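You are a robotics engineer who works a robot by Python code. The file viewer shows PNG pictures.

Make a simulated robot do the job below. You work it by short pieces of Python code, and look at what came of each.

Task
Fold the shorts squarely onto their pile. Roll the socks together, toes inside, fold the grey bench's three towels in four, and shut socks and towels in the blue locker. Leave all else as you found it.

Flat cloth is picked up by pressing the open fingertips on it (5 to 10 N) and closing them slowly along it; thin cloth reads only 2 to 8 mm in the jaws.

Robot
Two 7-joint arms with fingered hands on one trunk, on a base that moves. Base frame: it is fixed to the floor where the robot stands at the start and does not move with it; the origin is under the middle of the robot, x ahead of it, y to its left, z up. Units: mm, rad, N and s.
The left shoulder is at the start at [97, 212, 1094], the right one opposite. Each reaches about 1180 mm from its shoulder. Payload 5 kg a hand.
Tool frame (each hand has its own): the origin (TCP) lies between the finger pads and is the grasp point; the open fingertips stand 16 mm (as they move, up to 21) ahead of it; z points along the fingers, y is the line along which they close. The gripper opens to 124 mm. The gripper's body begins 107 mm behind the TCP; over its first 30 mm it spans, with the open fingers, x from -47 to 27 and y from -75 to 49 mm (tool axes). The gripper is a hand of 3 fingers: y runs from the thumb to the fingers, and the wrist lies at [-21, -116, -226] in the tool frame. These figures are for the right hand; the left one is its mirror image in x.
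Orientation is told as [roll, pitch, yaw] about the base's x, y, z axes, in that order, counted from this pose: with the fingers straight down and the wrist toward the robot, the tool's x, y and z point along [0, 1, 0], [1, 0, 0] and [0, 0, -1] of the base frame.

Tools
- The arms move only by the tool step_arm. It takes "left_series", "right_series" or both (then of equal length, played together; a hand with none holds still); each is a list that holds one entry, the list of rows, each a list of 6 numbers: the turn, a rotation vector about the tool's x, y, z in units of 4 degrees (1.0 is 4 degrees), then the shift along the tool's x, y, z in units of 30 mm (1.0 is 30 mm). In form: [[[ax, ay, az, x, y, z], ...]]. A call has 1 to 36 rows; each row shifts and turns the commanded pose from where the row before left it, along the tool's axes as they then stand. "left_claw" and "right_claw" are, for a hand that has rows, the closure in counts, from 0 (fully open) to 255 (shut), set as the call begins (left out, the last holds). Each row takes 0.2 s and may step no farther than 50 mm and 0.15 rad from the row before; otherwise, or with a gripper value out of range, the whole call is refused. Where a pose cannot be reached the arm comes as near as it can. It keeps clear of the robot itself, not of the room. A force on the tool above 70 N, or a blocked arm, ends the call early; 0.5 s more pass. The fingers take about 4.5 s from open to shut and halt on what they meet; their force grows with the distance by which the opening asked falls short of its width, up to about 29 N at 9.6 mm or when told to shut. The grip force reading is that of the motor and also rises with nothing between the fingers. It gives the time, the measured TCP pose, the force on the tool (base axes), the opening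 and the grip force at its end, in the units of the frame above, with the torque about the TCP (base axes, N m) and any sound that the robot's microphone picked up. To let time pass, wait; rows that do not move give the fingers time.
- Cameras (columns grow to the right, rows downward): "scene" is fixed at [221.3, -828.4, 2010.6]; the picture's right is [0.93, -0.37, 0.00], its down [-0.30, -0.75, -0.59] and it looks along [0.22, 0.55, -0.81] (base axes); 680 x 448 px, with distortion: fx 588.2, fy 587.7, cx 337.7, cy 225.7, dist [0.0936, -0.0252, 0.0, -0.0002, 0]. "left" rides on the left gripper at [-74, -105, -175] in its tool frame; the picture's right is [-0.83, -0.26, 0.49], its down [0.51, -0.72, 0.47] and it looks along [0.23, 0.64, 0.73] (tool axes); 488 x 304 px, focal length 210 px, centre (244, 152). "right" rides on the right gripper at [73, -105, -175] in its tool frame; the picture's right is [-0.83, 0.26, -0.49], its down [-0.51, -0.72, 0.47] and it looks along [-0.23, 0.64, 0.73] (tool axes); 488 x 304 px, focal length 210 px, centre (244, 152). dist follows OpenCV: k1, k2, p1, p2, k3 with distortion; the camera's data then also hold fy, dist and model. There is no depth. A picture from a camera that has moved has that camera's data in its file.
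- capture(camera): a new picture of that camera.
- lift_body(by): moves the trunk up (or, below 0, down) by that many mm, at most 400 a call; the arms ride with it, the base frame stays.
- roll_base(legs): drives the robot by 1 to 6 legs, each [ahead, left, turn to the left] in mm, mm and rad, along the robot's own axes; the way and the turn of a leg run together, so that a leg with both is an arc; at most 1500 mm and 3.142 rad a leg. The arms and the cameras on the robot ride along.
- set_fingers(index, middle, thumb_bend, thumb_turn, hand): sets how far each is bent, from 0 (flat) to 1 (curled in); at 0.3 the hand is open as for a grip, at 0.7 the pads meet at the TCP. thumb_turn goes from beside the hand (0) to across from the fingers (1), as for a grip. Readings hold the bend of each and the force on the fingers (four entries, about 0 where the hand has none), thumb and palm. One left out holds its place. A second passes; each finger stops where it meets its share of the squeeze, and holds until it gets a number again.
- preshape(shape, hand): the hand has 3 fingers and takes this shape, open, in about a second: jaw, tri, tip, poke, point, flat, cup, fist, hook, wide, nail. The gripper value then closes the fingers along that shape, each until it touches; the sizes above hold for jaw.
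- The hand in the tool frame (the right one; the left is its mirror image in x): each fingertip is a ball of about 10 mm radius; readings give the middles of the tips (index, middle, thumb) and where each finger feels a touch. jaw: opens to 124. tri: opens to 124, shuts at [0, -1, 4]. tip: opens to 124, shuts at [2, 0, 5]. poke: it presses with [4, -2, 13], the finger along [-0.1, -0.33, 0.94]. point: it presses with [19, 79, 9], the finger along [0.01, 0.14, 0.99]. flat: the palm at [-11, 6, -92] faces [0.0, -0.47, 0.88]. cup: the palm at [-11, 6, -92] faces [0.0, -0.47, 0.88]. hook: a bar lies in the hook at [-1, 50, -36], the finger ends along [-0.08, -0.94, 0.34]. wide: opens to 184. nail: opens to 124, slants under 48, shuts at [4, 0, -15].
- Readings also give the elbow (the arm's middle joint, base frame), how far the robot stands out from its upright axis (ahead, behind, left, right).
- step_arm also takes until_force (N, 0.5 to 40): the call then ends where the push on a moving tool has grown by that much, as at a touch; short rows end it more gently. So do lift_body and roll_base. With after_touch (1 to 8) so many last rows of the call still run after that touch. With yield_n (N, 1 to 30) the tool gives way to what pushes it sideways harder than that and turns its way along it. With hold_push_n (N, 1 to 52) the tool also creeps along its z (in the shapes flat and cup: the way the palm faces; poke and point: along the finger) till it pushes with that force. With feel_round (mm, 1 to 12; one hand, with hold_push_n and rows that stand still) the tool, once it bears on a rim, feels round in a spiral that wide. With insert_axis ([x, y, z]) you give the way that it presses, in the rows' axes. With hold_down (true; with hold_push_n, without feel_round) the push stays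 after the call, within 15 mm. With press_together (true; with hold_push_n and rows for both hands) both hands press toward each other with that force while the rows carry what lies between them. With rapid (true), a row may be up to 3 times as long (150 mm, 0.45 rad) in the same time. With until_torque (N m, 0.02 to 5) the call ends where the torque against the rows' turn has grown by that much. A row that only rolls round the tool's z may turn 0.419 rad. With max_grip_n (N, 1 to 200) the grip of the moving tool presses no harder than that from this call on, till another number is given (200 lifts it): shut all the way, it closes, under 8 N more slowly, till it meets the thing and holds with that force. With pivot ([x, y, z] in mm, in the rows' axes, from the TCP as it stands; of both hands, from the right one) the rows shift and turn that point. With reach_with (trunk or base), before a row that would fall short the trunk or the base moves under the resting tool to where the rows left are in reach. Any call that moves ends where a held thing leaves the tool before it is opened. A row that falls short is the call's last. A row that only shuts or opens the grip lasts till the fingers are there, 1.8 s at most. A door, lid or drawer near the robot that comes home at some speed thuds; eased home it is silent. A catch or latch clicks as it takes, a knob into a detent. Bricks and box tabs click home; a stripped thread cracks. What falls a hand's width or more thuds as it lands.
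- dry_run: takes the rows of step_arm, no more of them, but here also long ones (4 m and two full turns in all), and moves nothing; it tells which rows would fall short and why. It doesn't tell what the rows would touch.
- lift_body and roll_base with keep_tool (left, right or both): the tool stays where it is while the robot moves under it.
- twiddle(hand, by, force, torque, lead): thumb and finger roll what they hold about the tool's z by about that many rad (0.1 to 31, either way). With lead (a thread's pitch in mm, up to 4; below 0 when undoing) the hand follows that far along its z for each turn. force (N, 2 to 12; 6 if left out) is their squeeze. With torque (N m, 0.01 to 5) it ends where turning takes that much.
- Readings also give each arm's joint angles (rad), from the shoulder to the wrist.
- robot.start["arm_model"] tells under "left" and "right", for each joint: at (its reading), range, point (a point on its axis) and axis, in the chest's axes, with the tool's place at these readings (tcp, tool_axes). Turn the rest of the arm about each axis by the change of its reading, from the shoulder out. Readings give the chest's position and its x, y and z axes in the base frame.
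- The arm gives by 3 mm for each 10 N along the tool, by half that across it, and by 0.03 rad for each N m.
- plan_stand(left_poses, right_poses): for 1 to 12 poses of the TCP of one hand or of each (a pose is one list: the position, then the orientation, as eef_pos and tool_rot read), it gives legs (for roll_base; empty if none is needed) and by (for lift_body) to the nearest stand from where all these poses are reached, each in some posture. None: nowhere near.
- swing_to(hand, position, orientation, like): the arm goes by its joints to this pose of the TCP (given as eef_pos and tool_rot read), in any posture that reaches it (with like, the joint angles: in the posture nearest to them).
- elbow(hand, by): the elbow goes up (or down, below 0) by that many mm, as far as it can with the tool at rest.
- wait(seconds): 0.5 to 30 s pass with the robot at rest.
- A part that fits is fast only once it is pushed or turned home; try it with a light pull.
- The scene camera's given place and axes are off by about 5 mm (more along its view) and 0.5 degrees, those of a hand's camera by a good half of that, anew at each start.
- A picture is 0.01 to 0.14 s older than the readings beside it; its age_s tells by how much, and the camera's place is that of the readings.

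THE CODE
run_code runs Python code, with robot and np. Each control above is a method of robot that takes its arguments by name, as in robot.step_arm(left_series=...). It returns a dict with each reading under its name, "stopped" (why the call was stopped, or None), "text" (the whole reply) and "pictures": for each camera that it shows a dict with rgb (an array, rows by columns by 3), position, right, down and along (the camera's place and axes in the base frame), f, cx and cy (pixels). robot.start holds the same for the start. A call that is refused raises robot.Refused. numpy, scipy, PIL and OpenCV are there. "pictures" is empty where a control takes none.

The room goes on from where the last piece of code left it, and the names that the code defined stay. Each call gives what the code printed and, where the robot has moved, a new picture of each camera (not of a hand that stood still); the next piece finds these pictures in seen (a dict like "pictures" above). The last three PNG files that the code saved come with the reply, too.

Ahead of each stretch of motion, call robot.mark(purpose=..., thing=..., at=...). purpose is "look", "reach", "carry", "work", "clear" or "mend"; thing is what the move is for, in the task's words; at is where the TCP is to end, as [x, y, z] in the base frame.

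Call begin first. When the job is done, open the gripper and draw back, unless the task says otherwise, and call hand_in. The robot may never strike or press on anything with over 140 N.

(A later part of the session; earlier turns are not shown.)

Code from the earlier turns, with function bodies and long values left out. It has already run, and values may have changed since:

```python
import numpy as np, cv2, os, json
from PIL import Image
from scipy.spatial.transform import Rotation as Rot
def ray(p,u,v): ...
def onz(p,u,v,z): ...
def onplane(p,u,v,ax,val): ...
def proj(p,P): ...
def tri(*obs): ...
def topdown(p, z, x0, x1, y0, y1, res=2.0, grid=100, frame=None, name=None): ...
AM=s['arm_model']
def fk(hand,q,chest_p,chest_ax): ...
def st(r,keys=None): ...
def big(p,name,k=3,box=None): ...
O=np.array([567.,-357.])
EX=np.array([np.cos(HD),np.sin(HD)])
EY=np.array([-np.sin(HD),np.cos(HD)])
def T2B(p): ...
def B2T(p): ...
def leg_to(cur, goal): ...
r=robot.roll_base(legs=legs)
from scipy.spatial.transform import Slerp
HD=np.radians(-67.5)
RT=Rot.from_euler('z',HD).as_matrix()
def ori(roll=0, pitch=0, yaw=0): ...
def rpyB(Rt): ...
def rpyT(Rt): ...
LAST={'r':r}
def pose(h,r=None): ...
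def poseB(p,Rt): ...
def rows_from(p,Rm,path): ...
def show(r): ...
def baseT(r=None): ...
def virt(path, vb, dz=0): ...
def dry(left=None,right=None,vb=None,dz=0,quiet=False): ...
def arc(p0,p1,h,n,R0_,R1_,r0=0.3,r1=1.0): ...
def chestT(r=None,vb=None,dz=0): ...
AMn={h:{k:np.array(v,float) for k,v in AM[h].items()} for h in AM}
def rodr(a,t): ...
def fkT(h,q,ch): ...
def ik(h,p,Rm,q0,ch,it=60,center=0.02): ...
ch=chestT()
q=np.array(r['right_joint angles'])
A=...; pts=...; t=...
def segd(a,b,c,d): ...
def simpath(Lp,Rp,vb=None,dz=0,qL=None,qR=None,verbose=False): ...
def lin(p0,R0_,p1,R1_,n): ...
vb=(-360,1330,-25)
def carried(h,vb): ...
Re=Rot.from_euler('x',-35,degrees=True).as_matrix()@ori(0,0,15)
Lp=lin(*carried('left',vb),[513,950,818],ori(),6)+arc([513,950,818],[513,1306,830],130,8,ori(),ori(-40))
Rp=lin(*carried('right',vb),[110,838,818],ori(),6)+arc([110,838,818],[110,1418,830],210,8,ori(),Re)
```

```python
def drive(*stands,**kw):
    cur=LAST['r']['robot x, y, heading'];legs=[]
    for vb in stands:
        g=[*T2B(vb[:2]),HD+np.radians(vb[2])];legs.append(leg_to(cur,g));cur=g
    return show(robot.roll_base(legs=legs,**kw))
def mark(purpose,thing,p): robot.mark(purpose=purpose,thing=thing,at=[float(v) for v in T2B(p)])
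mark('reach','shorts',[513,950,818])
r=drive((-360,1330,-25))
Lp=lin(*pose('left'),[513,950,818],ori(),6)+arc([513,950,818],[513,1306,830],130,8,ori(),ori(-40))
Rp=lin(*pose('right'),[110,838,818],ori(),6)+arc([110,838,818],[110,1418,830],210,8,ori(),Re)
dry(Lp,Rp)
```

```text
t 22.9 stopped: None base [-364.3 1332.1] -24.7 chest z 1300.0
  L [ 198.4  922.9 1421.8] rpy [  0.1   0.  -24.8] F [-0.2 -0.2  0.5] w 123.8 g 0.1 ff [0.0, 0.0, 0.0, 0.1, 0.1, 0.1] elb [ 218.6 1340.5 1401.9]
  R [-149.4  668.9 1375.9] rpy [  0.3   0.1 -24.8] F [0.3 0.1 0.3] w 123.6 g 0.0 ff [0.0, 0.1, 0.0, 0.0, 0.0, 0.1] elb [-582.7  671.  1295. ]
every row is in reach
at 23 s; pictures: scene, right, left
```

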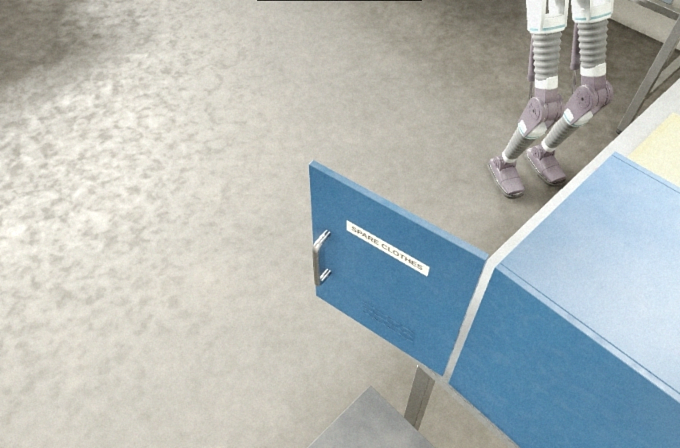

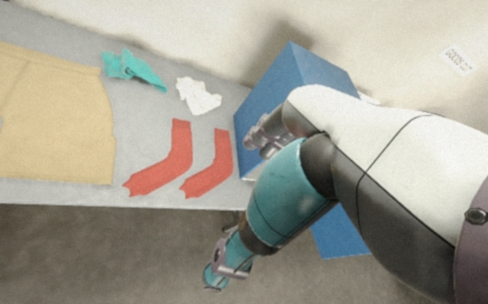

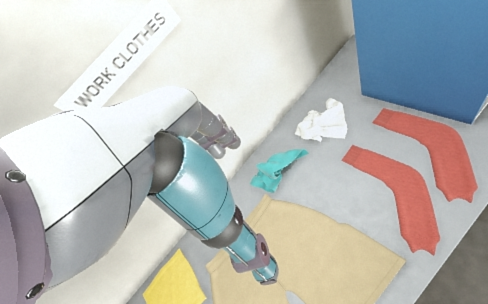

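```python
from scipy.interpolate import PchipInterpolator, CubicSpline
from scipy.spatial.transform import RotationSpline
def curve(start,wps):
    ps=np.array([start[0]]+[np.array(w[0],float) for w in wps]);Rs=[start[1]]+[w[1] for w in wps]
    d=[max(np.linalg.norm(ps[i+1]-ps[i]),330*np.linalg.norm(Rot.from_matrix(Rs[i].T@Rs[i+1]).as_rotvec()),1e-3) for i in range(len(ps)-1)]
    return ps,Rs,np.array(d)
def mkpath(starts,wpss,step=42,n=None,ease=True,smooth=True):
    cs=[curve(a,b) for a,b in zip(starts,wpss)]
    same=len({len(c[2]) for c in cs})==1
    if same: dd=np.max([c[2] for c in cs],0)
    fs=[]
    for ps,Rs,d in cs:
        if same:d=dd
        t=np.r_[0,np.cumsum(d)]/d.sum();t[-1]=1
        fp=PchipInterpolator(t,ps) if smooth and len(ps)>2 else (lambda u,t=t,ps=ps:np.stack([np.interp(u,t,ps[:,k]) for k in range(3)],-1))
        fs.append((fp,Slerp(t,Rot.from_matrix(Rs))))
    n=n or 2
    while True:
        u=np.arange(n+1)/n
        if ease and n>3:
            w=np.minimum(np.minimum(np.arange(1,n+1),np.arange(n,0,-1)),2.5);u=np.r_[0,np.cumsum(w)]/w.sum();u[-1]=1
        ok=True;out=[]
        for fp,sl in fs:
            P=fp(u);Q=sl(u)
            if np.linalg.norm(np.diff(P,axis=0),axis=1).max()>step or (Q[:-1].inv()*Q[1:]).magnitude().max()>0.14: ok=False
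            out.append(list(zip(P[1:],Q[1:].as_matrix())))
        if ok: return out
        n+=1
def claw(w): return int(np.clip(round(255*(1-w/124)),0,255))
HIST=[]
def play(paths,lw=None,rw=None,hold=0,check=True,**kw):
    # paths: {'left':path,'right':path}
    n=len(next(iter(paths.values())))
    rows={h:rows_from(*pose(h),pa)+[[0.]*6]*hold for h,pa in paths.items()};n+=hold
    if check:
        k=int(np.ceil(n/36))
        d=robot.dry_run(**{h+'_series':[rows_from(*pose(h),pa[k-1::k] if (n-hold)%k==0 else pa[k-1::k]+[pa[-1]])] for h,pa in paths.items()})
        if 'fall short' in d['text']:
            print('NOT RUN:',[l for l in d['text'].split('\n') if 'fingertips' not in l]);raise RuntimeError('out of reach')
    for i in range(0,n,36):
        a={h+'_series':[rw_[i:i+36]] for h,rw_ in rows.items()}
        if i==0:
            if lw is not None and 'left' in paths:a['left_claw']=claw(lw)
            if rw is not None and 'right' in paths:a['right_claw']=claw(rw)
        r=robot.step_arm(**a,**kw);LAST['r']=r;HIST.append(r)
        if r['stopped']:break
    return show(r)
def go(left=None,right=None,step=42,n=None,ease=True,smooth=True,**kw):
    hs=[(h,w) for h,w in(('left',left),('right',right)) if w is not None]
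    ps=mkpath([pose(h) for h,_ in hs],[w for _,w in hs],step,n,ease,smooth)
    return play({h:p for (h,_),p in zip(hs,ps)},**kw)
mark('reach','shorts',[513,950,815])
r=go(left=[([510,952,880],ori())],right=[([112,838,880],ori())],lw=52,rw=52)
print(r['left_joint angles'],r['right_joint angles'],r['left_fingertips'],r['right_fingertips'])
```

```text
t 26.7 stopped: None base [-364.3 1332.1] -24.7 chest z 1300.1
  L [509.8 951.3 879.6] rpy [-0.1  0.3 -0.1] F [-0.1  0.4  0.4] w 53.2 g 0.0 ff [0.1, 0.0, 0.0, 0.1, 0.0, 0.0] elb [ 228.4 1377.6 1178. ]
  R [111.9 837.7 879.2] rpy [-0.3  0.1  0.2] F [-0.  -0.3  0.2] w 51.6 g 0.0 ff [0.0, 0.1, 0.1, 0.1, 0.0, 0.0] elb [-327.6  643.4 1352.1]
  > left joints allow a turn about the tool's z of: [1.745, -0.873]
  > right joints allow a turn about the tool's z of: [2.269, -0.524]
[1.71, 0.239, -1.552, 1.056, 0.742, -1.264, 1.41] [-0.86, 2.11, 0.716, 2.08, 0.726, -0.545, 1.112] [[-8.6, 35.2, 5.4], [15.6, 35.4, 4.1], [-0.4, -37.0, 2.6]] [[7.2, 34.3, 4.9], [-15.2, 36.3, 5.6], [0.2, -36.7, 2.8]]
at 27 s; pictures: scene, right, left
```

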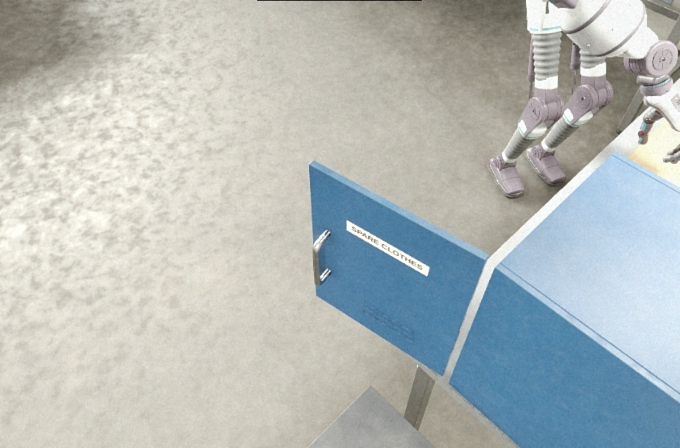

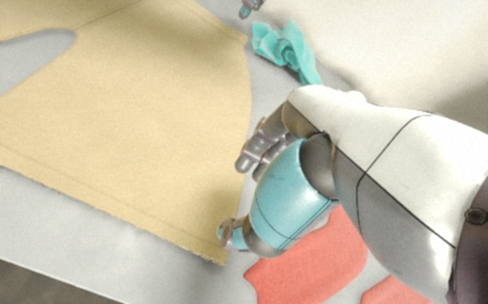

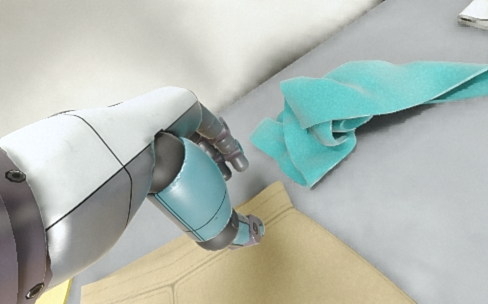

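```python
def tips(h,p=None,Rm=None):
    if p is None:p,Rm=pose(h)
    return np.array([np.array(p)+Rm@np.array(t) for t in LAST['r'][h+'_fingertips']])
def tmap(pic,X0,X1,Y0,Y1,z=803,res=0.5,grid=50,pts=(),name=None):
    # up = X', left = +Y'
    xs=np.arange(Y1,Y0,-res);ys=np.arange(X1,X0,-res);YY,XX=np.meshgrid(xs,ys)
    W=O+XX[...,None]*EX+YY[...,None]*EY
    P=np.concatenate([W,np.full(XX.shape+(1,),z)],-1).reshape(-1,3)
    uv=proj(pic,P).reshape(XX.shape+(2,)).astype(np.float32)
    dep=((P-pic['position'])@pic['along']).reshape(XX.shape);uv[dep<0.3*np.linalg.norm(P-pic['position'],axis=1).reshape(XX.shape)]=-100
    im=np.ascontiguousarray(cv2.remap(pic['rgb'],uv[...,0],uv[...,1],cv2.INTER_CUBIC))
    if grid:
        ov=im.copy();gy=np.arange(np.ceil(Y0/grid)*grid,Y1+1,grid);gx=np.arange(np.ceil(X0/grid)*grid,X1+1,grid)
        for g in gy:c=int(round((Y1-g)/res));cv2.line(ov,(c,0),(c,im.shape[0]),(0,0,0),1)
        for g in gx:c=int(round((X1-g)/res));cv2.line(ov,(0,c),(im.shape[1],c),(0,0,0),1)
        im=cv2.addWeighted(ov,0.18,im,0.82,0)
        for g in gy:cv2.putText(im,str(int(g)),(int((Y1-g)/res)+2,12),cv2.FONT_HERSHEY_SIMPLEX,0.4,(0,0,255),1)
        for g in gx:cv2.putText(im,str(int(g)),(2,int((X1-g)/res)-2),cv2.FONT_HERSHEY_SIMPLEX,0.4,(0,0,255),1)
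    for q in pts: cv2.circle(im,(int((Y1-q[1])/res),int((X1-q[0])/res)),max(2,int(5/res)),(255,0,255),1)
    if name:Image.fromarray(im).save(name)
    return im
def save(name,*ims,v=False):
    Image.fromarray((np.vstack if v else np.hstack)(ims)).save(name)
P4=dict(seen)
save('a.png',tmap(seen['left'],400,700,780,1100,pts=tips('left')),tmap(seen['right'],0,300,720,1040,pts=tips('right')))
big(seen['left'],'b.png');big(seen['right'],'c.png')
```

```text
at 27 s; pictures: a.png, b.png, c.png
```

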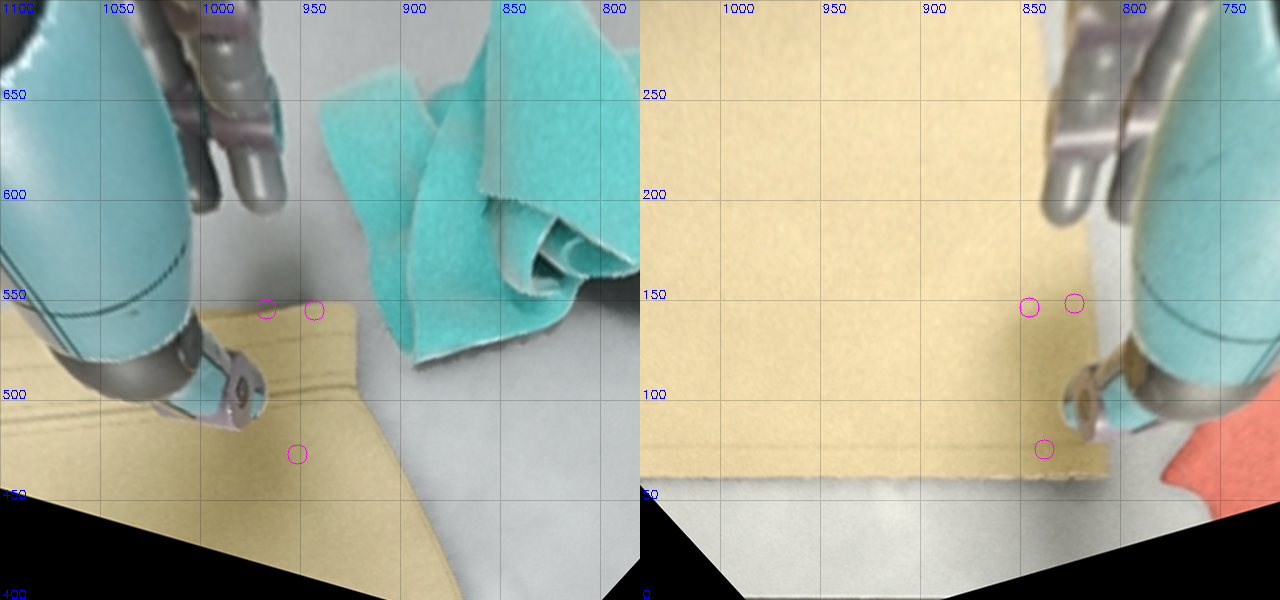

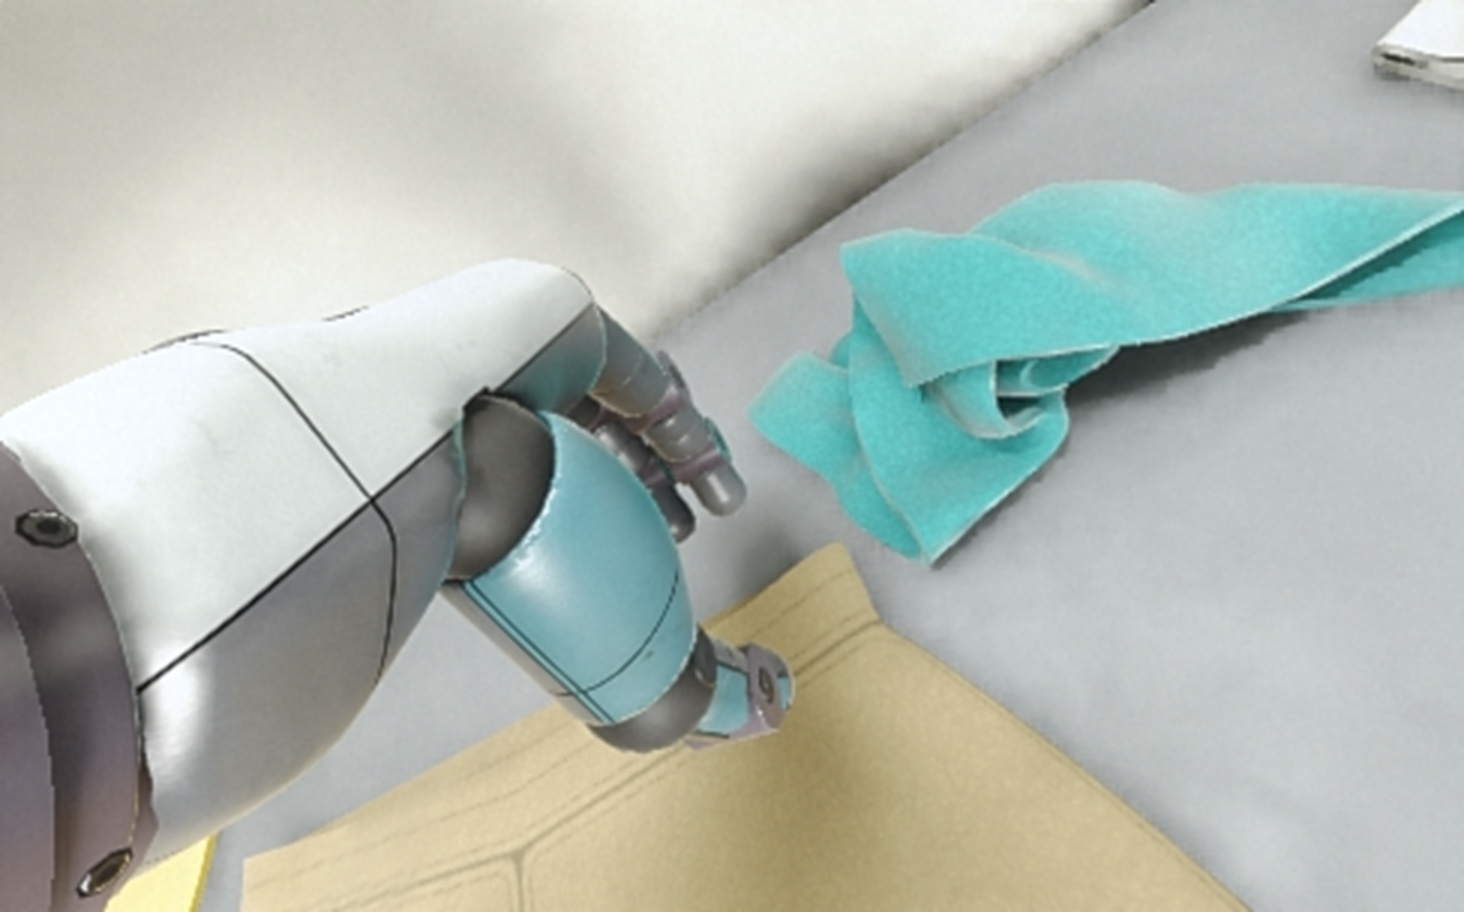

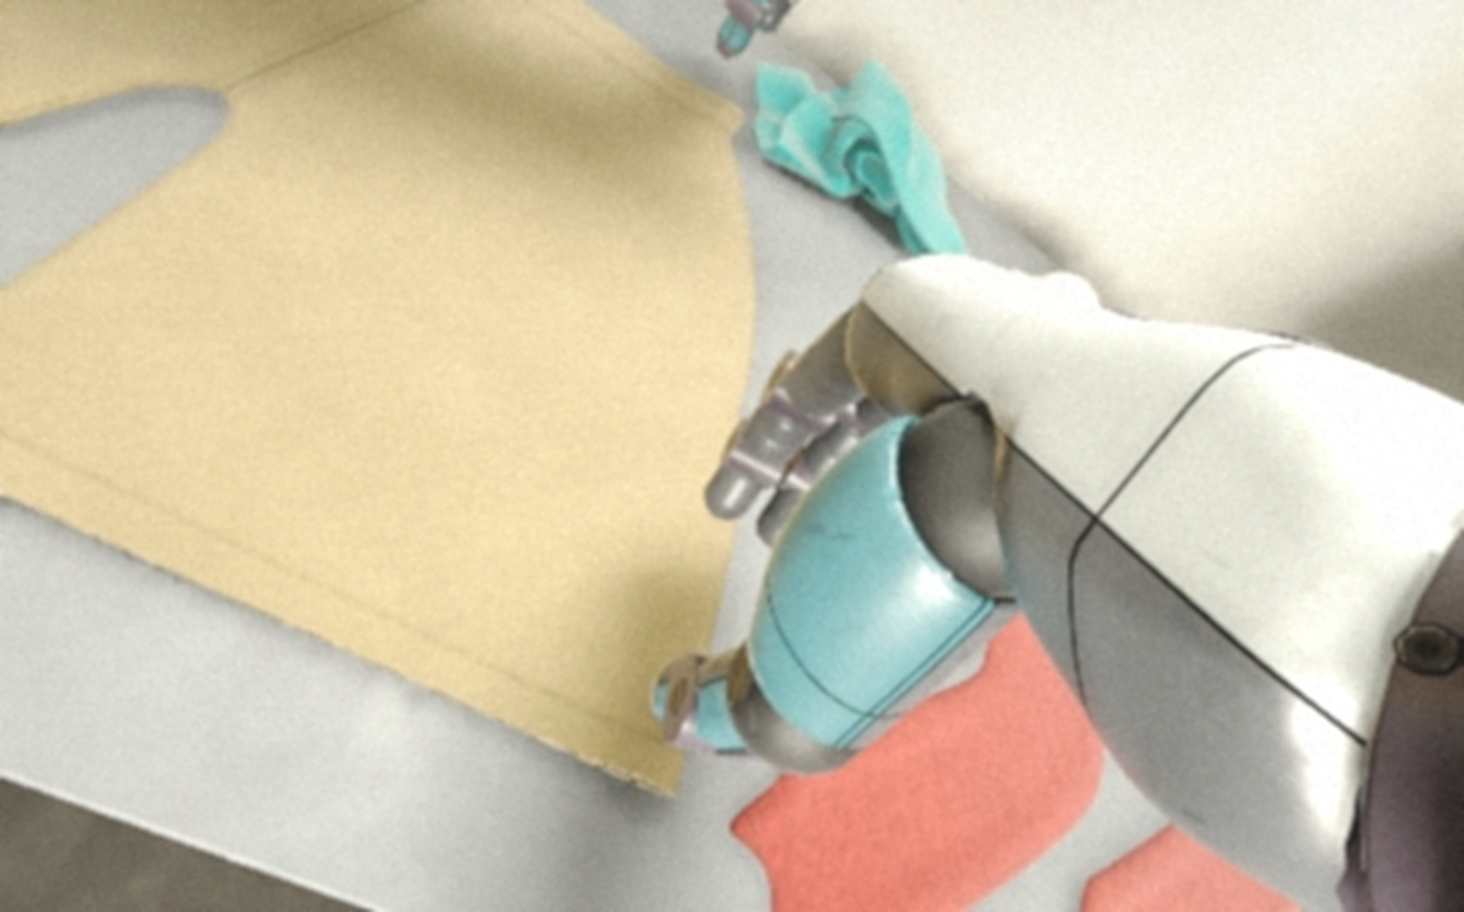

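```python
def px(pic,u,v,z=803,k=3): return B2T(onz(pic,u/k,v/k,z))
print('waist L',px(seen['left'],243,860),'waist R',px(seen['left'],843,541),'seam',px(seen['left'],520,855),'crotch',px(seen['right'],228,95))
def press(hands,N=7,n=5,**kw):
    a={h+'_series':[[[0.]*6]*n] for h in hands}
    return show(robot.step_arm(**a,hold_push_n=N,**kw))
mark('reach','shorts',[500,945,815])
r=go(left=[([500,945,824],ori())],right=[([110,833,824],ori())],step=25)
r=press(['left','right'],7,6)
print(tips('left'),tips('right'))
```

```text
waist L [ 551.9 1341.7  803. ] waist R [546.4 921.8 803. ] seam [ 483.7 1120.8  803. ] crotch [ 253.1 1122.9  803. ]
t 27.7 stopped: None base [-364.3 1332.1] -24.7 chest z 1300.0
  L [500.8 944.6 824. ] rpy [ 0.1 -0.3 -0.1] F [ 0.3 -0.1  0.2] w 53.2 g 0.0 ff [0.0, 0.0, 0.0, 0.0, 0.0, 0.2] elb [ 217.4 1363.8 1153.8]
  R [110.1 832.9 824.1] rpy [ 0.4 -0.  -0.3] F [-0.  -0.1  0. ] w 51.6 g 0.2 ff [0.0, 0.1, 0.0, 0.1, 0.1, 0.1] elb [-308.   643.9 1327.9]
  > left joints allow a turn about the tool's z of: [1.745, -0.873]
  > right joints allow a turn about the tool's z of: [2.269, -6.283]
t 29.2 stopped: None base [-364.3 1332.1] -24.7 chest z 1300.2
  L [499.8 945.5 817.3] rpy [ 0.1 -0.3 -0.1] F [-0.  -0.1  9.7] w 51.4 g 0.1 ff [0.1, 0.1, 0.0, 0.0, 0.0, 0.0] elb [ 215.4 1361.1 1148.9]
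  R [109.5 834.3 816.8] rpy [ 0.3  0.1 -0.3] F [ 0.  -1.   7.5] w 51.6 g 0.1 ff [0.0, 0.0, 0.0, 0.1, 0.0, 0.1] elb [-304.5  644.6 1322.1]
  > left joints allow a turn about the tool's z of: [1.745, -0.698]
  > right joints allow a turn about the tool's z of: [2.269, -6.283]
[[536.5 937.2 812.3]
 [535.6 961.7 812.7]
 [463.2 945.9 812.8]] [[146.5 843.9 812. ]
 [145.7 819.  811.1]
 [ 73.9 833.7 813.1]]
at 29 s; pictures: scene, right, left
```

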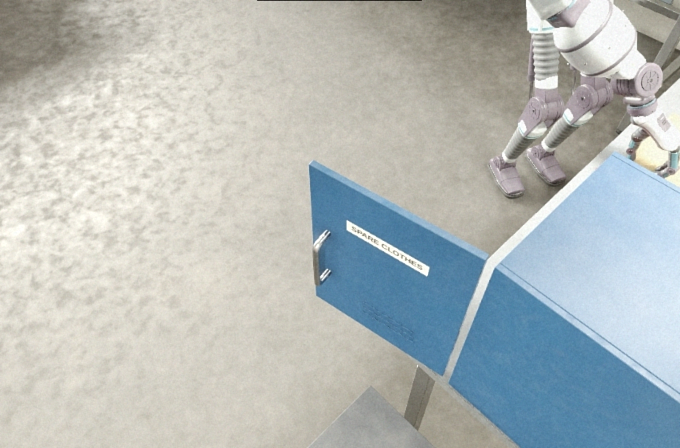

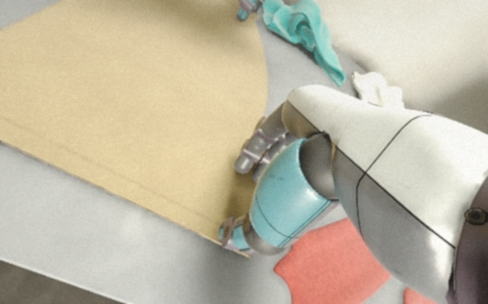

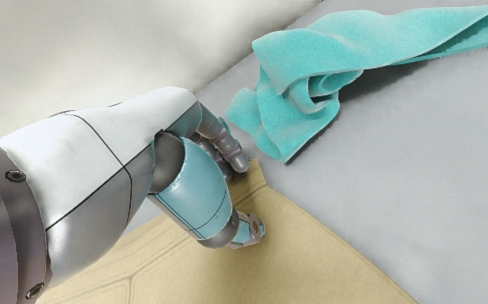

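```python
def pinch(dy,N=7,n=10,tail=3,**kw):
    a={}
    for h,d in dy.items():
        a[h+'_series']=[[[0,0,0,0,d/n/30,0]]*n+[[0.]*6]*tail];a[h+'_claw']=255
    return show(robot.step_arm(**a,hold_push_n=N,**kw))
mark('work','shorts',[480,945,817])
r=pinch({'left':-20,'right':20})
print(tips('left'),tips('right'))
big(seen['left'],'b.png');
```

```text
t 32.3 stopped: None base [-364.4 1332. ] -24.7 chest z 1300.2
  L [479.9 944.8 817. ] rpy [-0.  -0.2 -0.1] F [-0.4  0.1  5.3] w 0.0 g 29.2 ff [0.0, 0.0, 0.0, 0.1, 0.0, 0.1] elb [ 217.1 1370.2 1146. ]
  R [129.6 834.6 817.1] rpy [ 0.3  0.  -0.3] F [-0.6  1.   4.8] w 0.0 g 29.0 ff [0.0, 0.0, 0.0, 0.1, 0.1, 0.1] elb [-285.5  648.6 1324. ]
  > left joints allow a turn about the tool's z of: [1.92, -0.873]
  > right joints allow a turn about the tool's z of: [2.269, -2.618]
[[482.7 936.8 812.1]
 [481.3 960.3 813.5]
 [464.  946.8 814. ]] [[132.8 843.7 812.4]
 [135.3 819.3 811.4]
 [114.  832.8 812.3]]
at 32 s; pictures: scene, right, left, b.png
```

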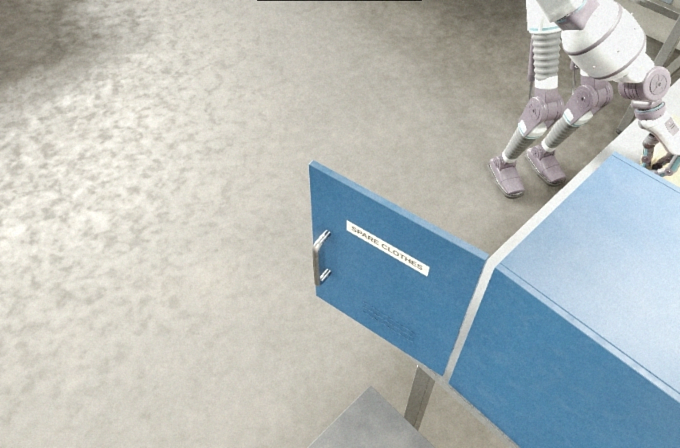

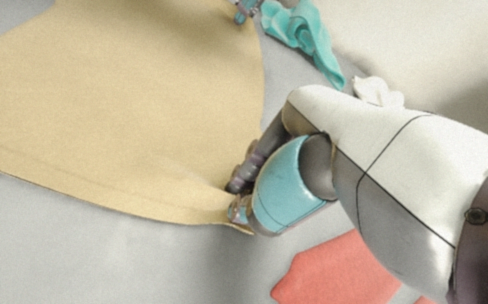

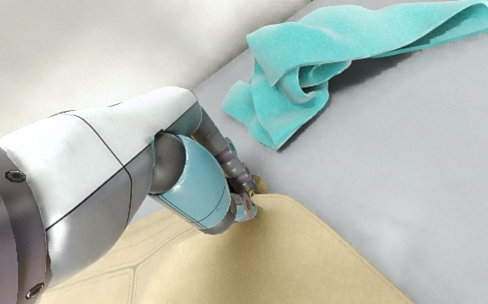

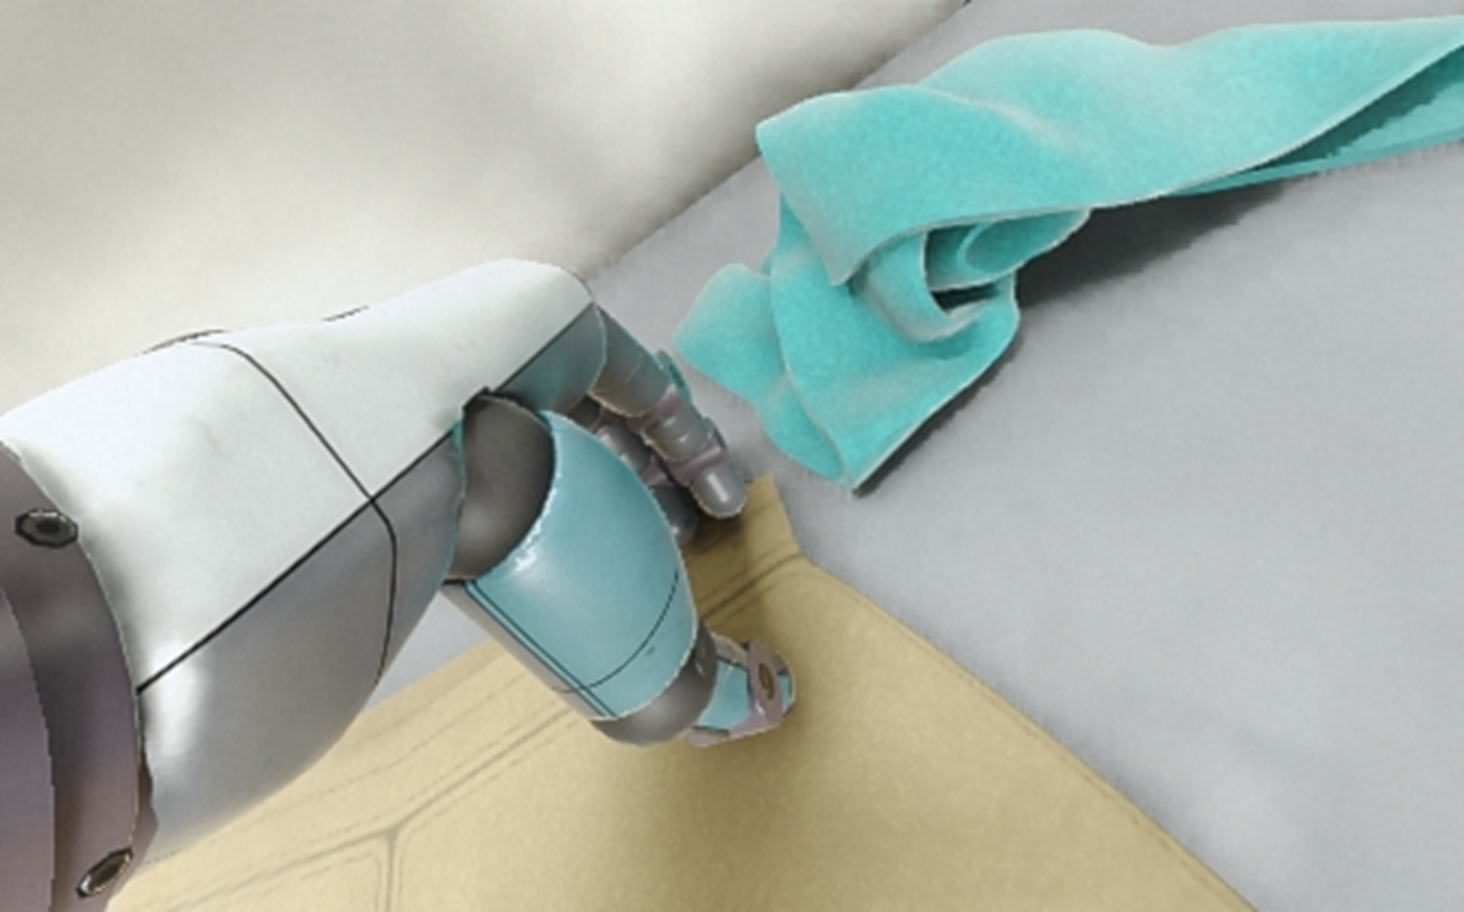

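```python
big(seen['left'],'b.png',4,(150,60,400,304));big(seen['right'],'c.png',4,(100,60,350,304))
```

```text
at 32 s; pictures: b.png, c.png
```

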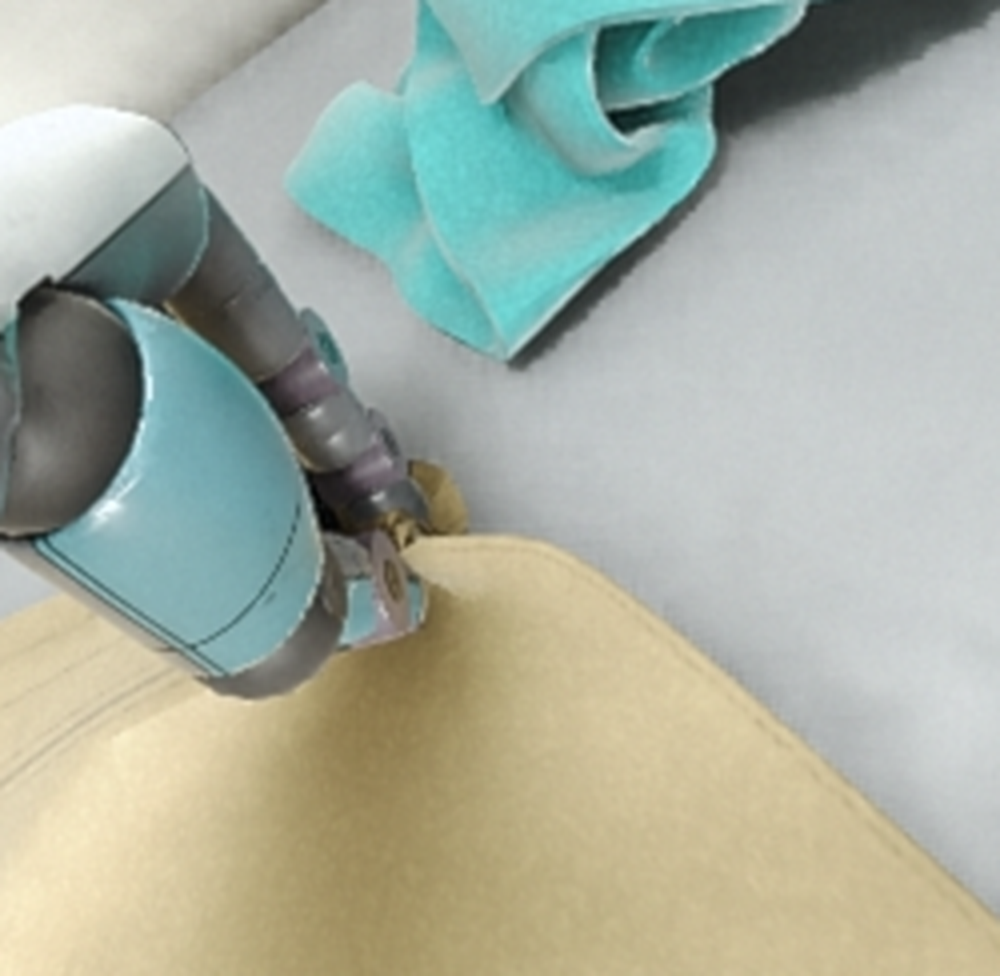

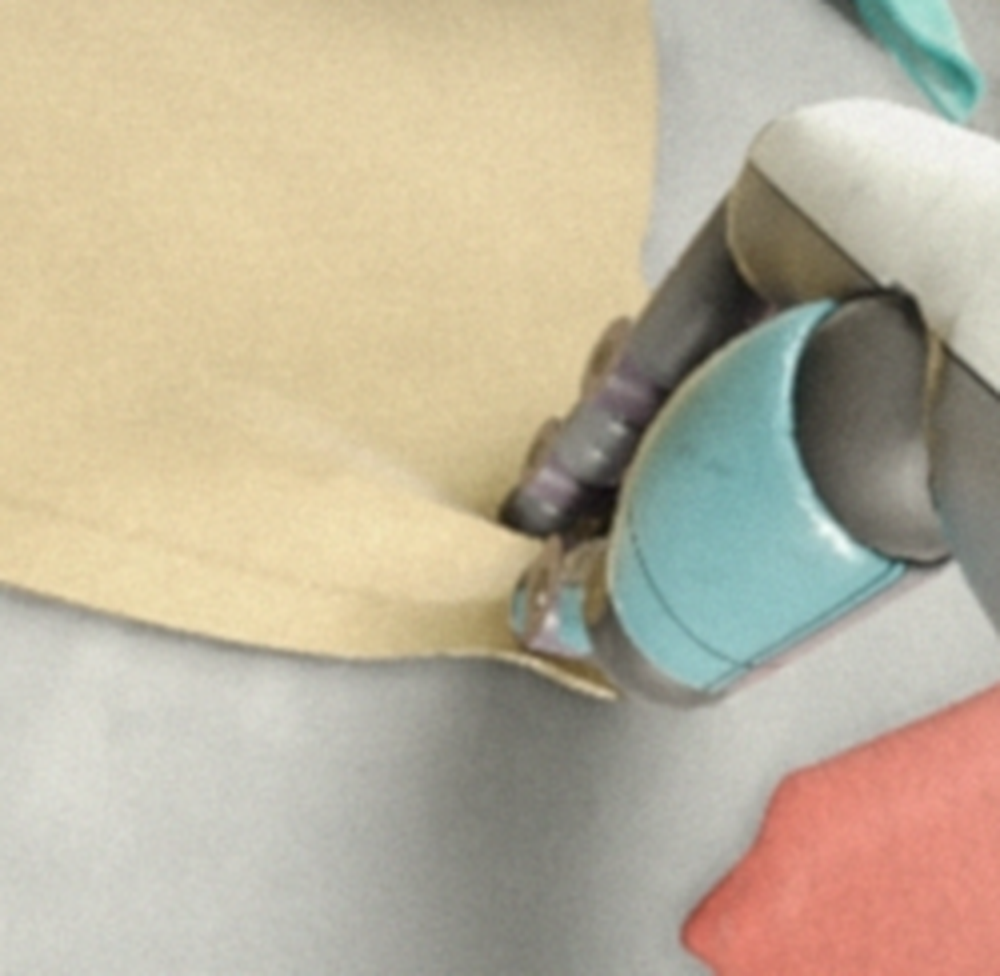

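```python
pL,_=pose('left');pR,_=pose('right')
Re=Rot.from_euler('x',-35,degrees=True).as_matrix()@ori(0,0,10)
NA=27
aL=arc(pL,[480,1299,832],135,NA,ori(),ori(-40),0.33);aR=arc(pR,[130,1410,832],215,NA,ori(),Re,0.33)
dry(aL,aR)
mark('work','shorts',[130,1410,832])
r=play({'left':aL[:9],'right':aR[:9]})
```

```text
right hand would fall short: row 15, 16, 17, 18, 19, 20, 21, 22, 23, 24, 25, 26, 27 (row 15: joint 1, 2 at its end (1 is at the shoulder); short by 33.0 mm and 0.035 rad; another posture of the arm reaches the last pose; with reach_with the robot looks for a place from which the rows are in reach)
t 35.5 stopped: None base [-364.3 1332.1] -24.7 chest z 1299.4
  L [ 479.8 1034.3  933.1] rpy [ 0.1 -0.2  0.5] F [-0.6  0.  -0.7] w 0.0 g 29.3 ff [0.0, 0.0, 0.0, 0.0, 0.0, 0.1] elb [ 249.8 1481.  1203. ]
  R [ 129.2  977.  1003.8] rpy [ 0.  -0.1  0.2] F [ 0.   0.  -0.5] w 0.0 g 28.8 ff [0.0, 0.0, 0.0, 0.1, 0.0, 0.0] elb [-258.4  682.8 1449. ]
  > left joints allow a turn about the tool's z of: [2.443, -1.745]
  > right joints allow a turn about the tool's z of: [1.571, -0.524]
at 36 s; pictures: scene, right, left
```

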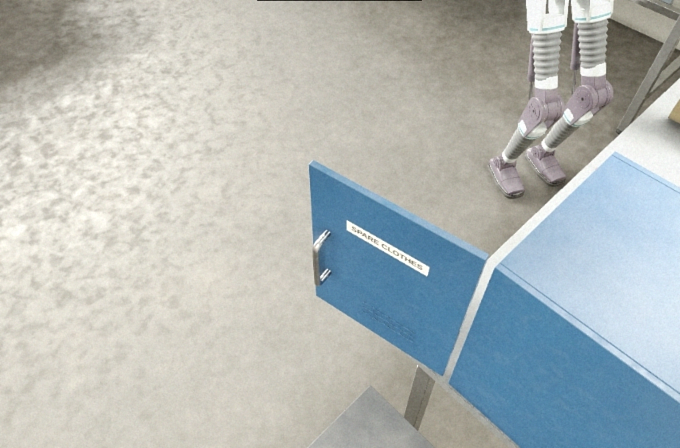

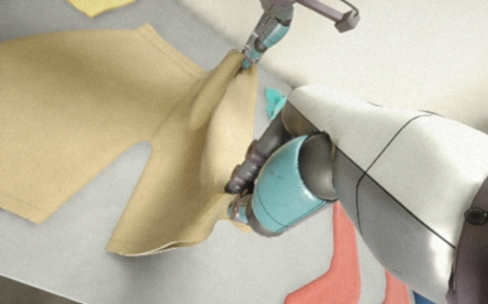

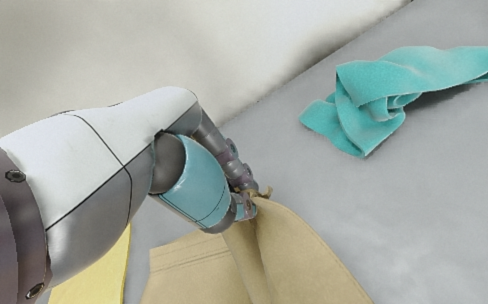

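```python
def manifold(h,q,p,Rm,ch,sgn,n=200,ds=0.05):
    lo,hi=AMn[h]['range'].T;q=np.array(q,float);out=[];prev=None
    for i in range(n):
        pts,axs,t,A=fkT(h,q,ch);J=np.vstack([np.cross(axs,t-pts).T/300,axs.T])
        v=np.linalg.svd(J)[2][-1]
        if prev is None: v=v*np.sign(v[0])*sgn
        elif v@prev<0:v=-v
        prev=v;q=q+ds*v
        for _ in range(3):
            pts,axs,t,A=fkT(h,q,ch);J=np.vstack([np.cross(axs,t-pts).T/300,axs.T])
            q=q+np.linalg.pinv(J)@np.concatenate([(p-t)/300,Rot.from_matrix(Rm@A.T).as_rotvec()])
        if (q<lo).any() or (q>hi).any():break
        out.append((q.copy(),pts[3]))
    return out
ch=chestT();q=LAST['r']['right_joint angles'];print(q)
for sg in(1,-1):
    m=manifold('right',q,*pose('right'),ch,sg)
    for qq,e in m[::8]+m[-1:]:print(sg,np.round(qq,2).tolist(),e)
```

```text
[-0.637, 2.32, 0.764, 2.293, 0.859, -0.75, 1.363]
1 [-0.62, 2.34, 0.74, 2.29, 0.85, -0.73, 1.39] [-255.4  686.4 1457.1]
1 [-0.47, 2.48, 0.54, 2.29, 0.74, -0.59, 1.61] [-229.   728.7 1523. ]
1 [-0.42, 2.56, 0.46, 2.29, 0.67, -0.53, 1.74] [-215.5  753.  1550.3]
-1 [-0.66, 2.3, 0.79, 2.29, 0.86, -0.77, 1.34] [-261.3  678.1 1439.4]
-1 [-0.87, 2.2, 1.05, 2.29, 0.9, -0.91, 1.19] [-280.7  655.1 1370.2]
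-1 [-1.1, 2.15, 1.32, 2.29, 0.91, -1.03, 1.08] [-294.1  645.5 1306.4]
-1 [-1.13, 2.14, 1.35, 2.29, 0.91, -1.04, 1.06] [-295.5  645.  1298.7]
at 36 s; pictures: none, as the robot has not moved
```

```python
qR=np.array(LAST['r']['right_joint angles']);qL=np.array(LAST['r']['left_joint angles'])
pR,RR=pose('right');pL,RL=pose('left');cb=baseT()
def track(h,q,p,Rm,vb,n=8):
    for i in range(1,n+1):
        q,e,er,pts=ik(h,p,Rm,q,chestT(vb=cb+(np.array(vb)-cb)*i/n),it=20,center=0.005)
    return q,e+300*er
def swingdev(h,q0,q1,ch):
    P=np.array([fkT(h,q0+(q1-q0)*t,ch)[2] for t in np.linspace(0,1,21)]);return P-P[0]
for vb in [(-420,1332,0),(-400,1340,0),(-400,1332,5),(-420,1360,-3),(-400,1400,-8),(-420,1332,5)]:
    q,e=track('right',qR,pR,RR,vb);ql,el=track('left',qL,pL,RL,vb);ch=chestT(vb=vb)
    qg,eg,_,pts=ik('right',pR,RR,[1.0,1.3,-0.8,2.3,1.2,-1.4,0.9],ch,center=0.0)
    dev=swingdev('right',q,qg,ch)
    print(vb,np.round(q,2).tolist(),round(e),'L',round(el),np.round(ql[3],2),'good',np.round(qg,2).tolist(),round(eg),'dev',dev[np.linalg.norm(dev,axis=1).argmax()])
    print('    rest',simpath(aL[9::2]+aL[-1:],aR[9::2]+aR[-1:],vb,qL=ql,qR=qg))
```

```text
(-420, 1332, 0) [-0.28, 1.69, 0.45, 2.38, 0.89, -0.99, 1.12] 0 L 0 0.75 good [0.97, 1.49, -0.72, 2.38, 0.9, -1.13, 0.99] 0 dev [ -8.2 -29.9   1.8]
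    rest ({'left': np.float64(0.0), 'right': np.float64(0.0)}, 163)
(-400, 1340, 0) [-0.23, 1.58, 0.43, 2.41, 0.89, -1.06, 1.03] 0 L 0 0.83 good [0.94, 1.57, -0.73, 2.41, 0.89, -1.06, 1.02] 0 dev [-0.4 -1.4  0. ]
    rest ({'left': np.float64(0.0), 'right': np.float64(0.0)}, 176)
(-400, 1332, 5) [-0.2, 1.31, 0.52, 2.45, 0.89, -1.25, 0.87] 0 L 0 0.74 good [0.9, 1.74, -0.77, 2.45, 0.86, -0.94, 1.16] 0 dev [17.4 57.8  0.5]
    rest ({'left': np.float64(0.0), 'right': np.float64(16.0)}, 163)
(-420, 1360, -3) [-0.3, 1.75, 0.45, 2.33, 0.92, -0.91, 1.08] 0 L 0 0.71 good [0.99, 1.45, -0.72, 2.33, 0.93, -1.12, 0.9] 0 dev [-15.2 -46.3   3.2]
    rest ({'left': np.float64(0.0), 'right': np.float64(0.0)}, 177)
(-400, 1400, -8) [-0.31, 1.81, 0.44, 2.29, 0.97, -0.82, 1.01] 0 L 0 0.79 good [1.01, 1.41, -0.72, 2.29, 0.98, -1.1, 0.78] 0 dev [-25.4 -61.8   4.7]
    rest ({'left': np.float64(0.0), 'right': np.float64(0.0)}, 207)
(-420, 1332, 5) [-0.19, 1.39, 0.48, 2.41, 0.89, -1.19, 0.92] 0 L 0 0.6 good [0.91, 1.69, -0.75, 2.41, 0.88, -0.98, 1.11] 0 dev [11.7 40.3 -0.2]
    rest ({'left': np.float64(0.0), 'right': np.float64(0.0)}, 151)
at 36 s; pictures: none, as the robot has not moved
```

```python
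mark('work','shorts',pR)
r=drive((-400,1352,-1.5),keep_tool='both')
q=np.array(r['right_joint angles']);print(q.tolist(),r['left_joint angles']);ch=chestT();p_,R_=pose('right')
qg,eg,_,pts=ik('right',p_,R_,[1.0,1.3,-0.8,2.3,1.2,-1.4,0.9],ch,center=0.0);dev=swingdev('right',q,qg,ch);print(np.round(qg,2).tolist(),dev[np.linalg.norm(dev,axis=1).argmax()])
dry(aL[9:],aR[9:])
```

```text
t 39.7 stopped: None base [-397.  1353.6] -1.5 chest z 1300.7
  L [ 481.7 1037.1  933.1] rpy [-0.4 -0.3  0.6] F [-0.4  0.4 -0.6] w 0.0 g 28.6 ff [0.1, 0.1, 0.1, 0.1, 0.0, 0.0] elb [ 115.1 1422.1 1199.9]
  R [ 130.9  979.2 1003.8] rpy [-0.2  0.1  0.4] F [-0.   0.2 -1. ] w 0.0 g 29.2 ff [0.0, 0.0, 0.0, 0.1, 0.0, 0.0] elb [-304.6  659.8 1306.1]
[-0.318, 1.625, 0.506, 2.386, 0.906, -1.011, 1.028] [1.749, -0.195, -1.532, 0.827, 0.77, -1.201, 1.203]
[0.95, 1.53, -0.73, 2.39, 0.91, -1.08, 0.97] [ -4.3 -14.1   0.9]
right hand would fall short: row 10, 11, 12, 13, 14, 15, 16, 17, 18 (row 10: joint 1, 2 at its end (1 is at the shoulder); short by 7.0 mm and 0.017 rad; another posture of the arm reaches the last pose; with reach_with the robot looks for a place from which the rows are in reach)
at 40 s; pictures: scene
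```

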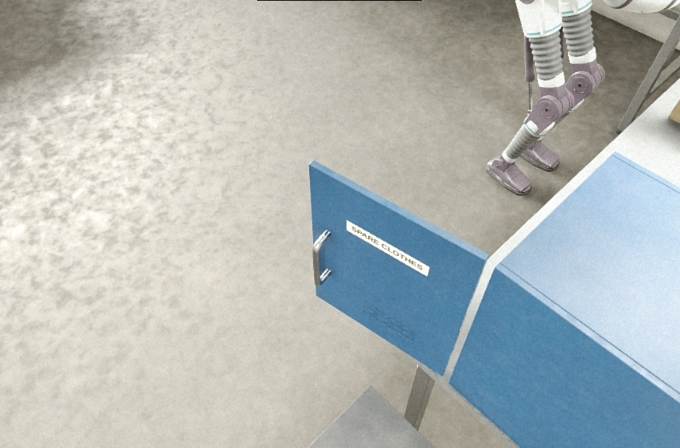

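```python
def swing(h,p,Rm,like=None):
    pb=poseB(p,Rm);kw={} if like is None else {'like':[float(v) for v in like]}
    return show(robot.swing_to(hand=h,position=pb[:3],orientation=pb[3:],**kw))
qg,eg,_,pts=ik('right',*aR[9],[1.2,1.3,-0.9,2.3,1.2,-1.4,0.9],ch,center=0.0);dev=swingdev('right',q,qg,ch);print(np.round(qg,2).tolist(),dev[::4])
mark('work','shorts',[130,1410,832])
r=swing('right',*aR[9],like=qg);print(r['right_joint angles'])
dry(aL[10:],aR[10:])
```

```text
[1.16, 1.45, -0.87, 2.43, 0.89, -1.22, 1.0] [[  0.    0.    0. ]
 [ -5.5 -11.2   3.1]
 [ -8.5 -11.6   4.6]
 [ -8.3  -2.9   6.1]
 [ -5.4  12.1   9.4]
 [ -0.9  29.3  15.5]]
t 45.7 stopped: None base [-397.1 1353.4] -1.5 chest z 1300.2
  L [ 481.2 1036.6  933.4] rpy [-0.4 -0.3  0.6] F [-0.4  0.2 -0.4] w 0.0 g 28.2 ff [0.1, 0.0, 0.1, 0.0, 0.0, 0.1] elb [ 114.8 1422.3 1201.1]
  R [ 129.8 1008.  1018.3] rpy [-2.1  0.3  0.5] F [ 0.4 -0.1 -0.6] w 0.0 g 28.9 ff [0.0, 0.0, 0.1, 0.1, 0.0, 0.0] elb [-281.1  664.1 1244. ]
[1.1, 1.445, -0.81, 2.428, 0.894, -1.229, 0.991]
every row is in reach
at 46 s; pictures: scene, right
```

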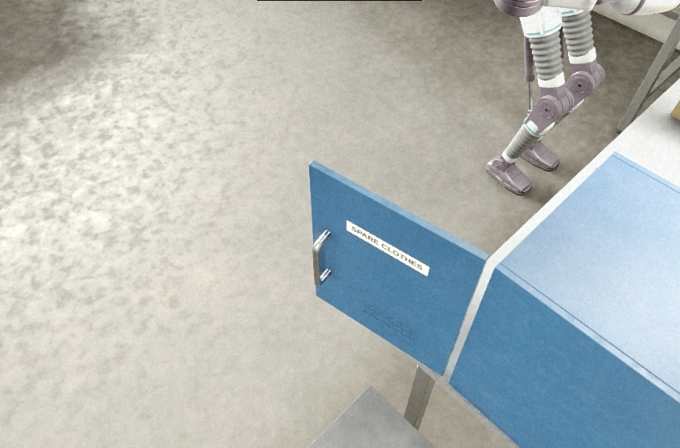

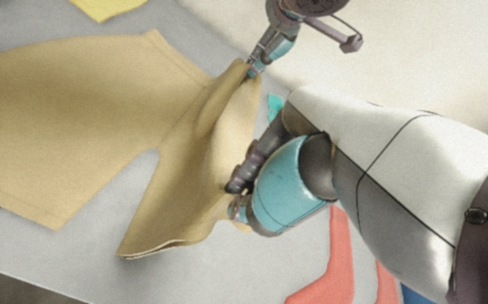

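```python
mark('work','shorts',[130,1410,832])
r=play({'left':aL[10:23],'right':aR[10:23]})
```

```text
t 49.8 stopped: None base [-397.1 1353.4] -1.5 chest z 1300.5
  L [ 479.9 1280.3  892.8] rpy [-30.9   0.1  -0.1] F [-1.8  0.8  0.4] w 0.0 g 28.9 ff [0.0, 0.1, 0.0, 0.1, 0.0, 0.0] elb [  71.  1744.7 1114.1]
  R [ 130.  1380.4  929.1] rpy [-26.9   4.2   6.8] F [ 0.8 -0.6 -0.2] w 0.0 g 29.0 ff [0.0, 0.1, 0.1, 0.0, 0.0, 0.1] elb [ 125.8 1045.5 1290.1]
  > left joints allow a turn about the tool's z of: [0.349, -1.745]
  > right joints allow a turn about the tool's z of: [1.396, -2.269]
at 50 s; pictures: scene, right, left
```

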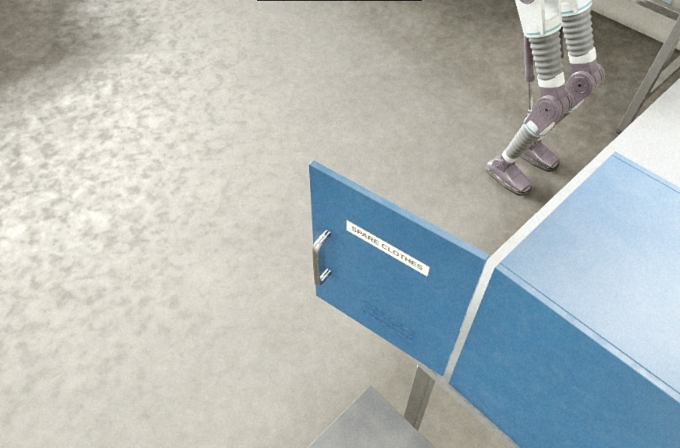

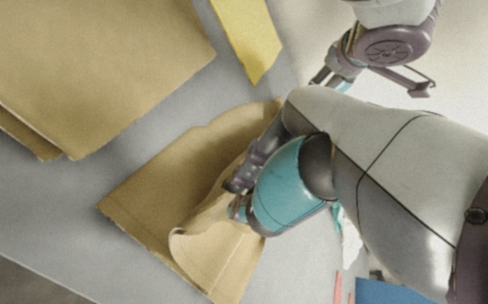

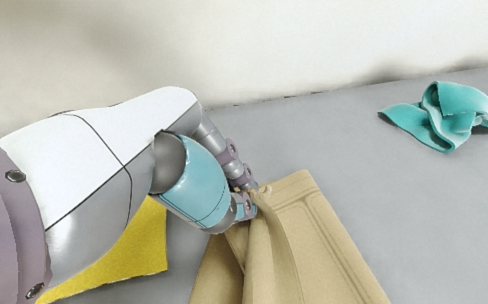

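```python
P5=dict(seen)
big(seen['left'],'b.png');big(seen['right'],'c.png')
save('a.png',tmap(seen['left'],0,650,1000,1600,res=0.9),tmap(seen['right'],0,650,1000,1850,res=0.9))
```

```text
at 50 s; pictures: b.png, c.png, a.png
```

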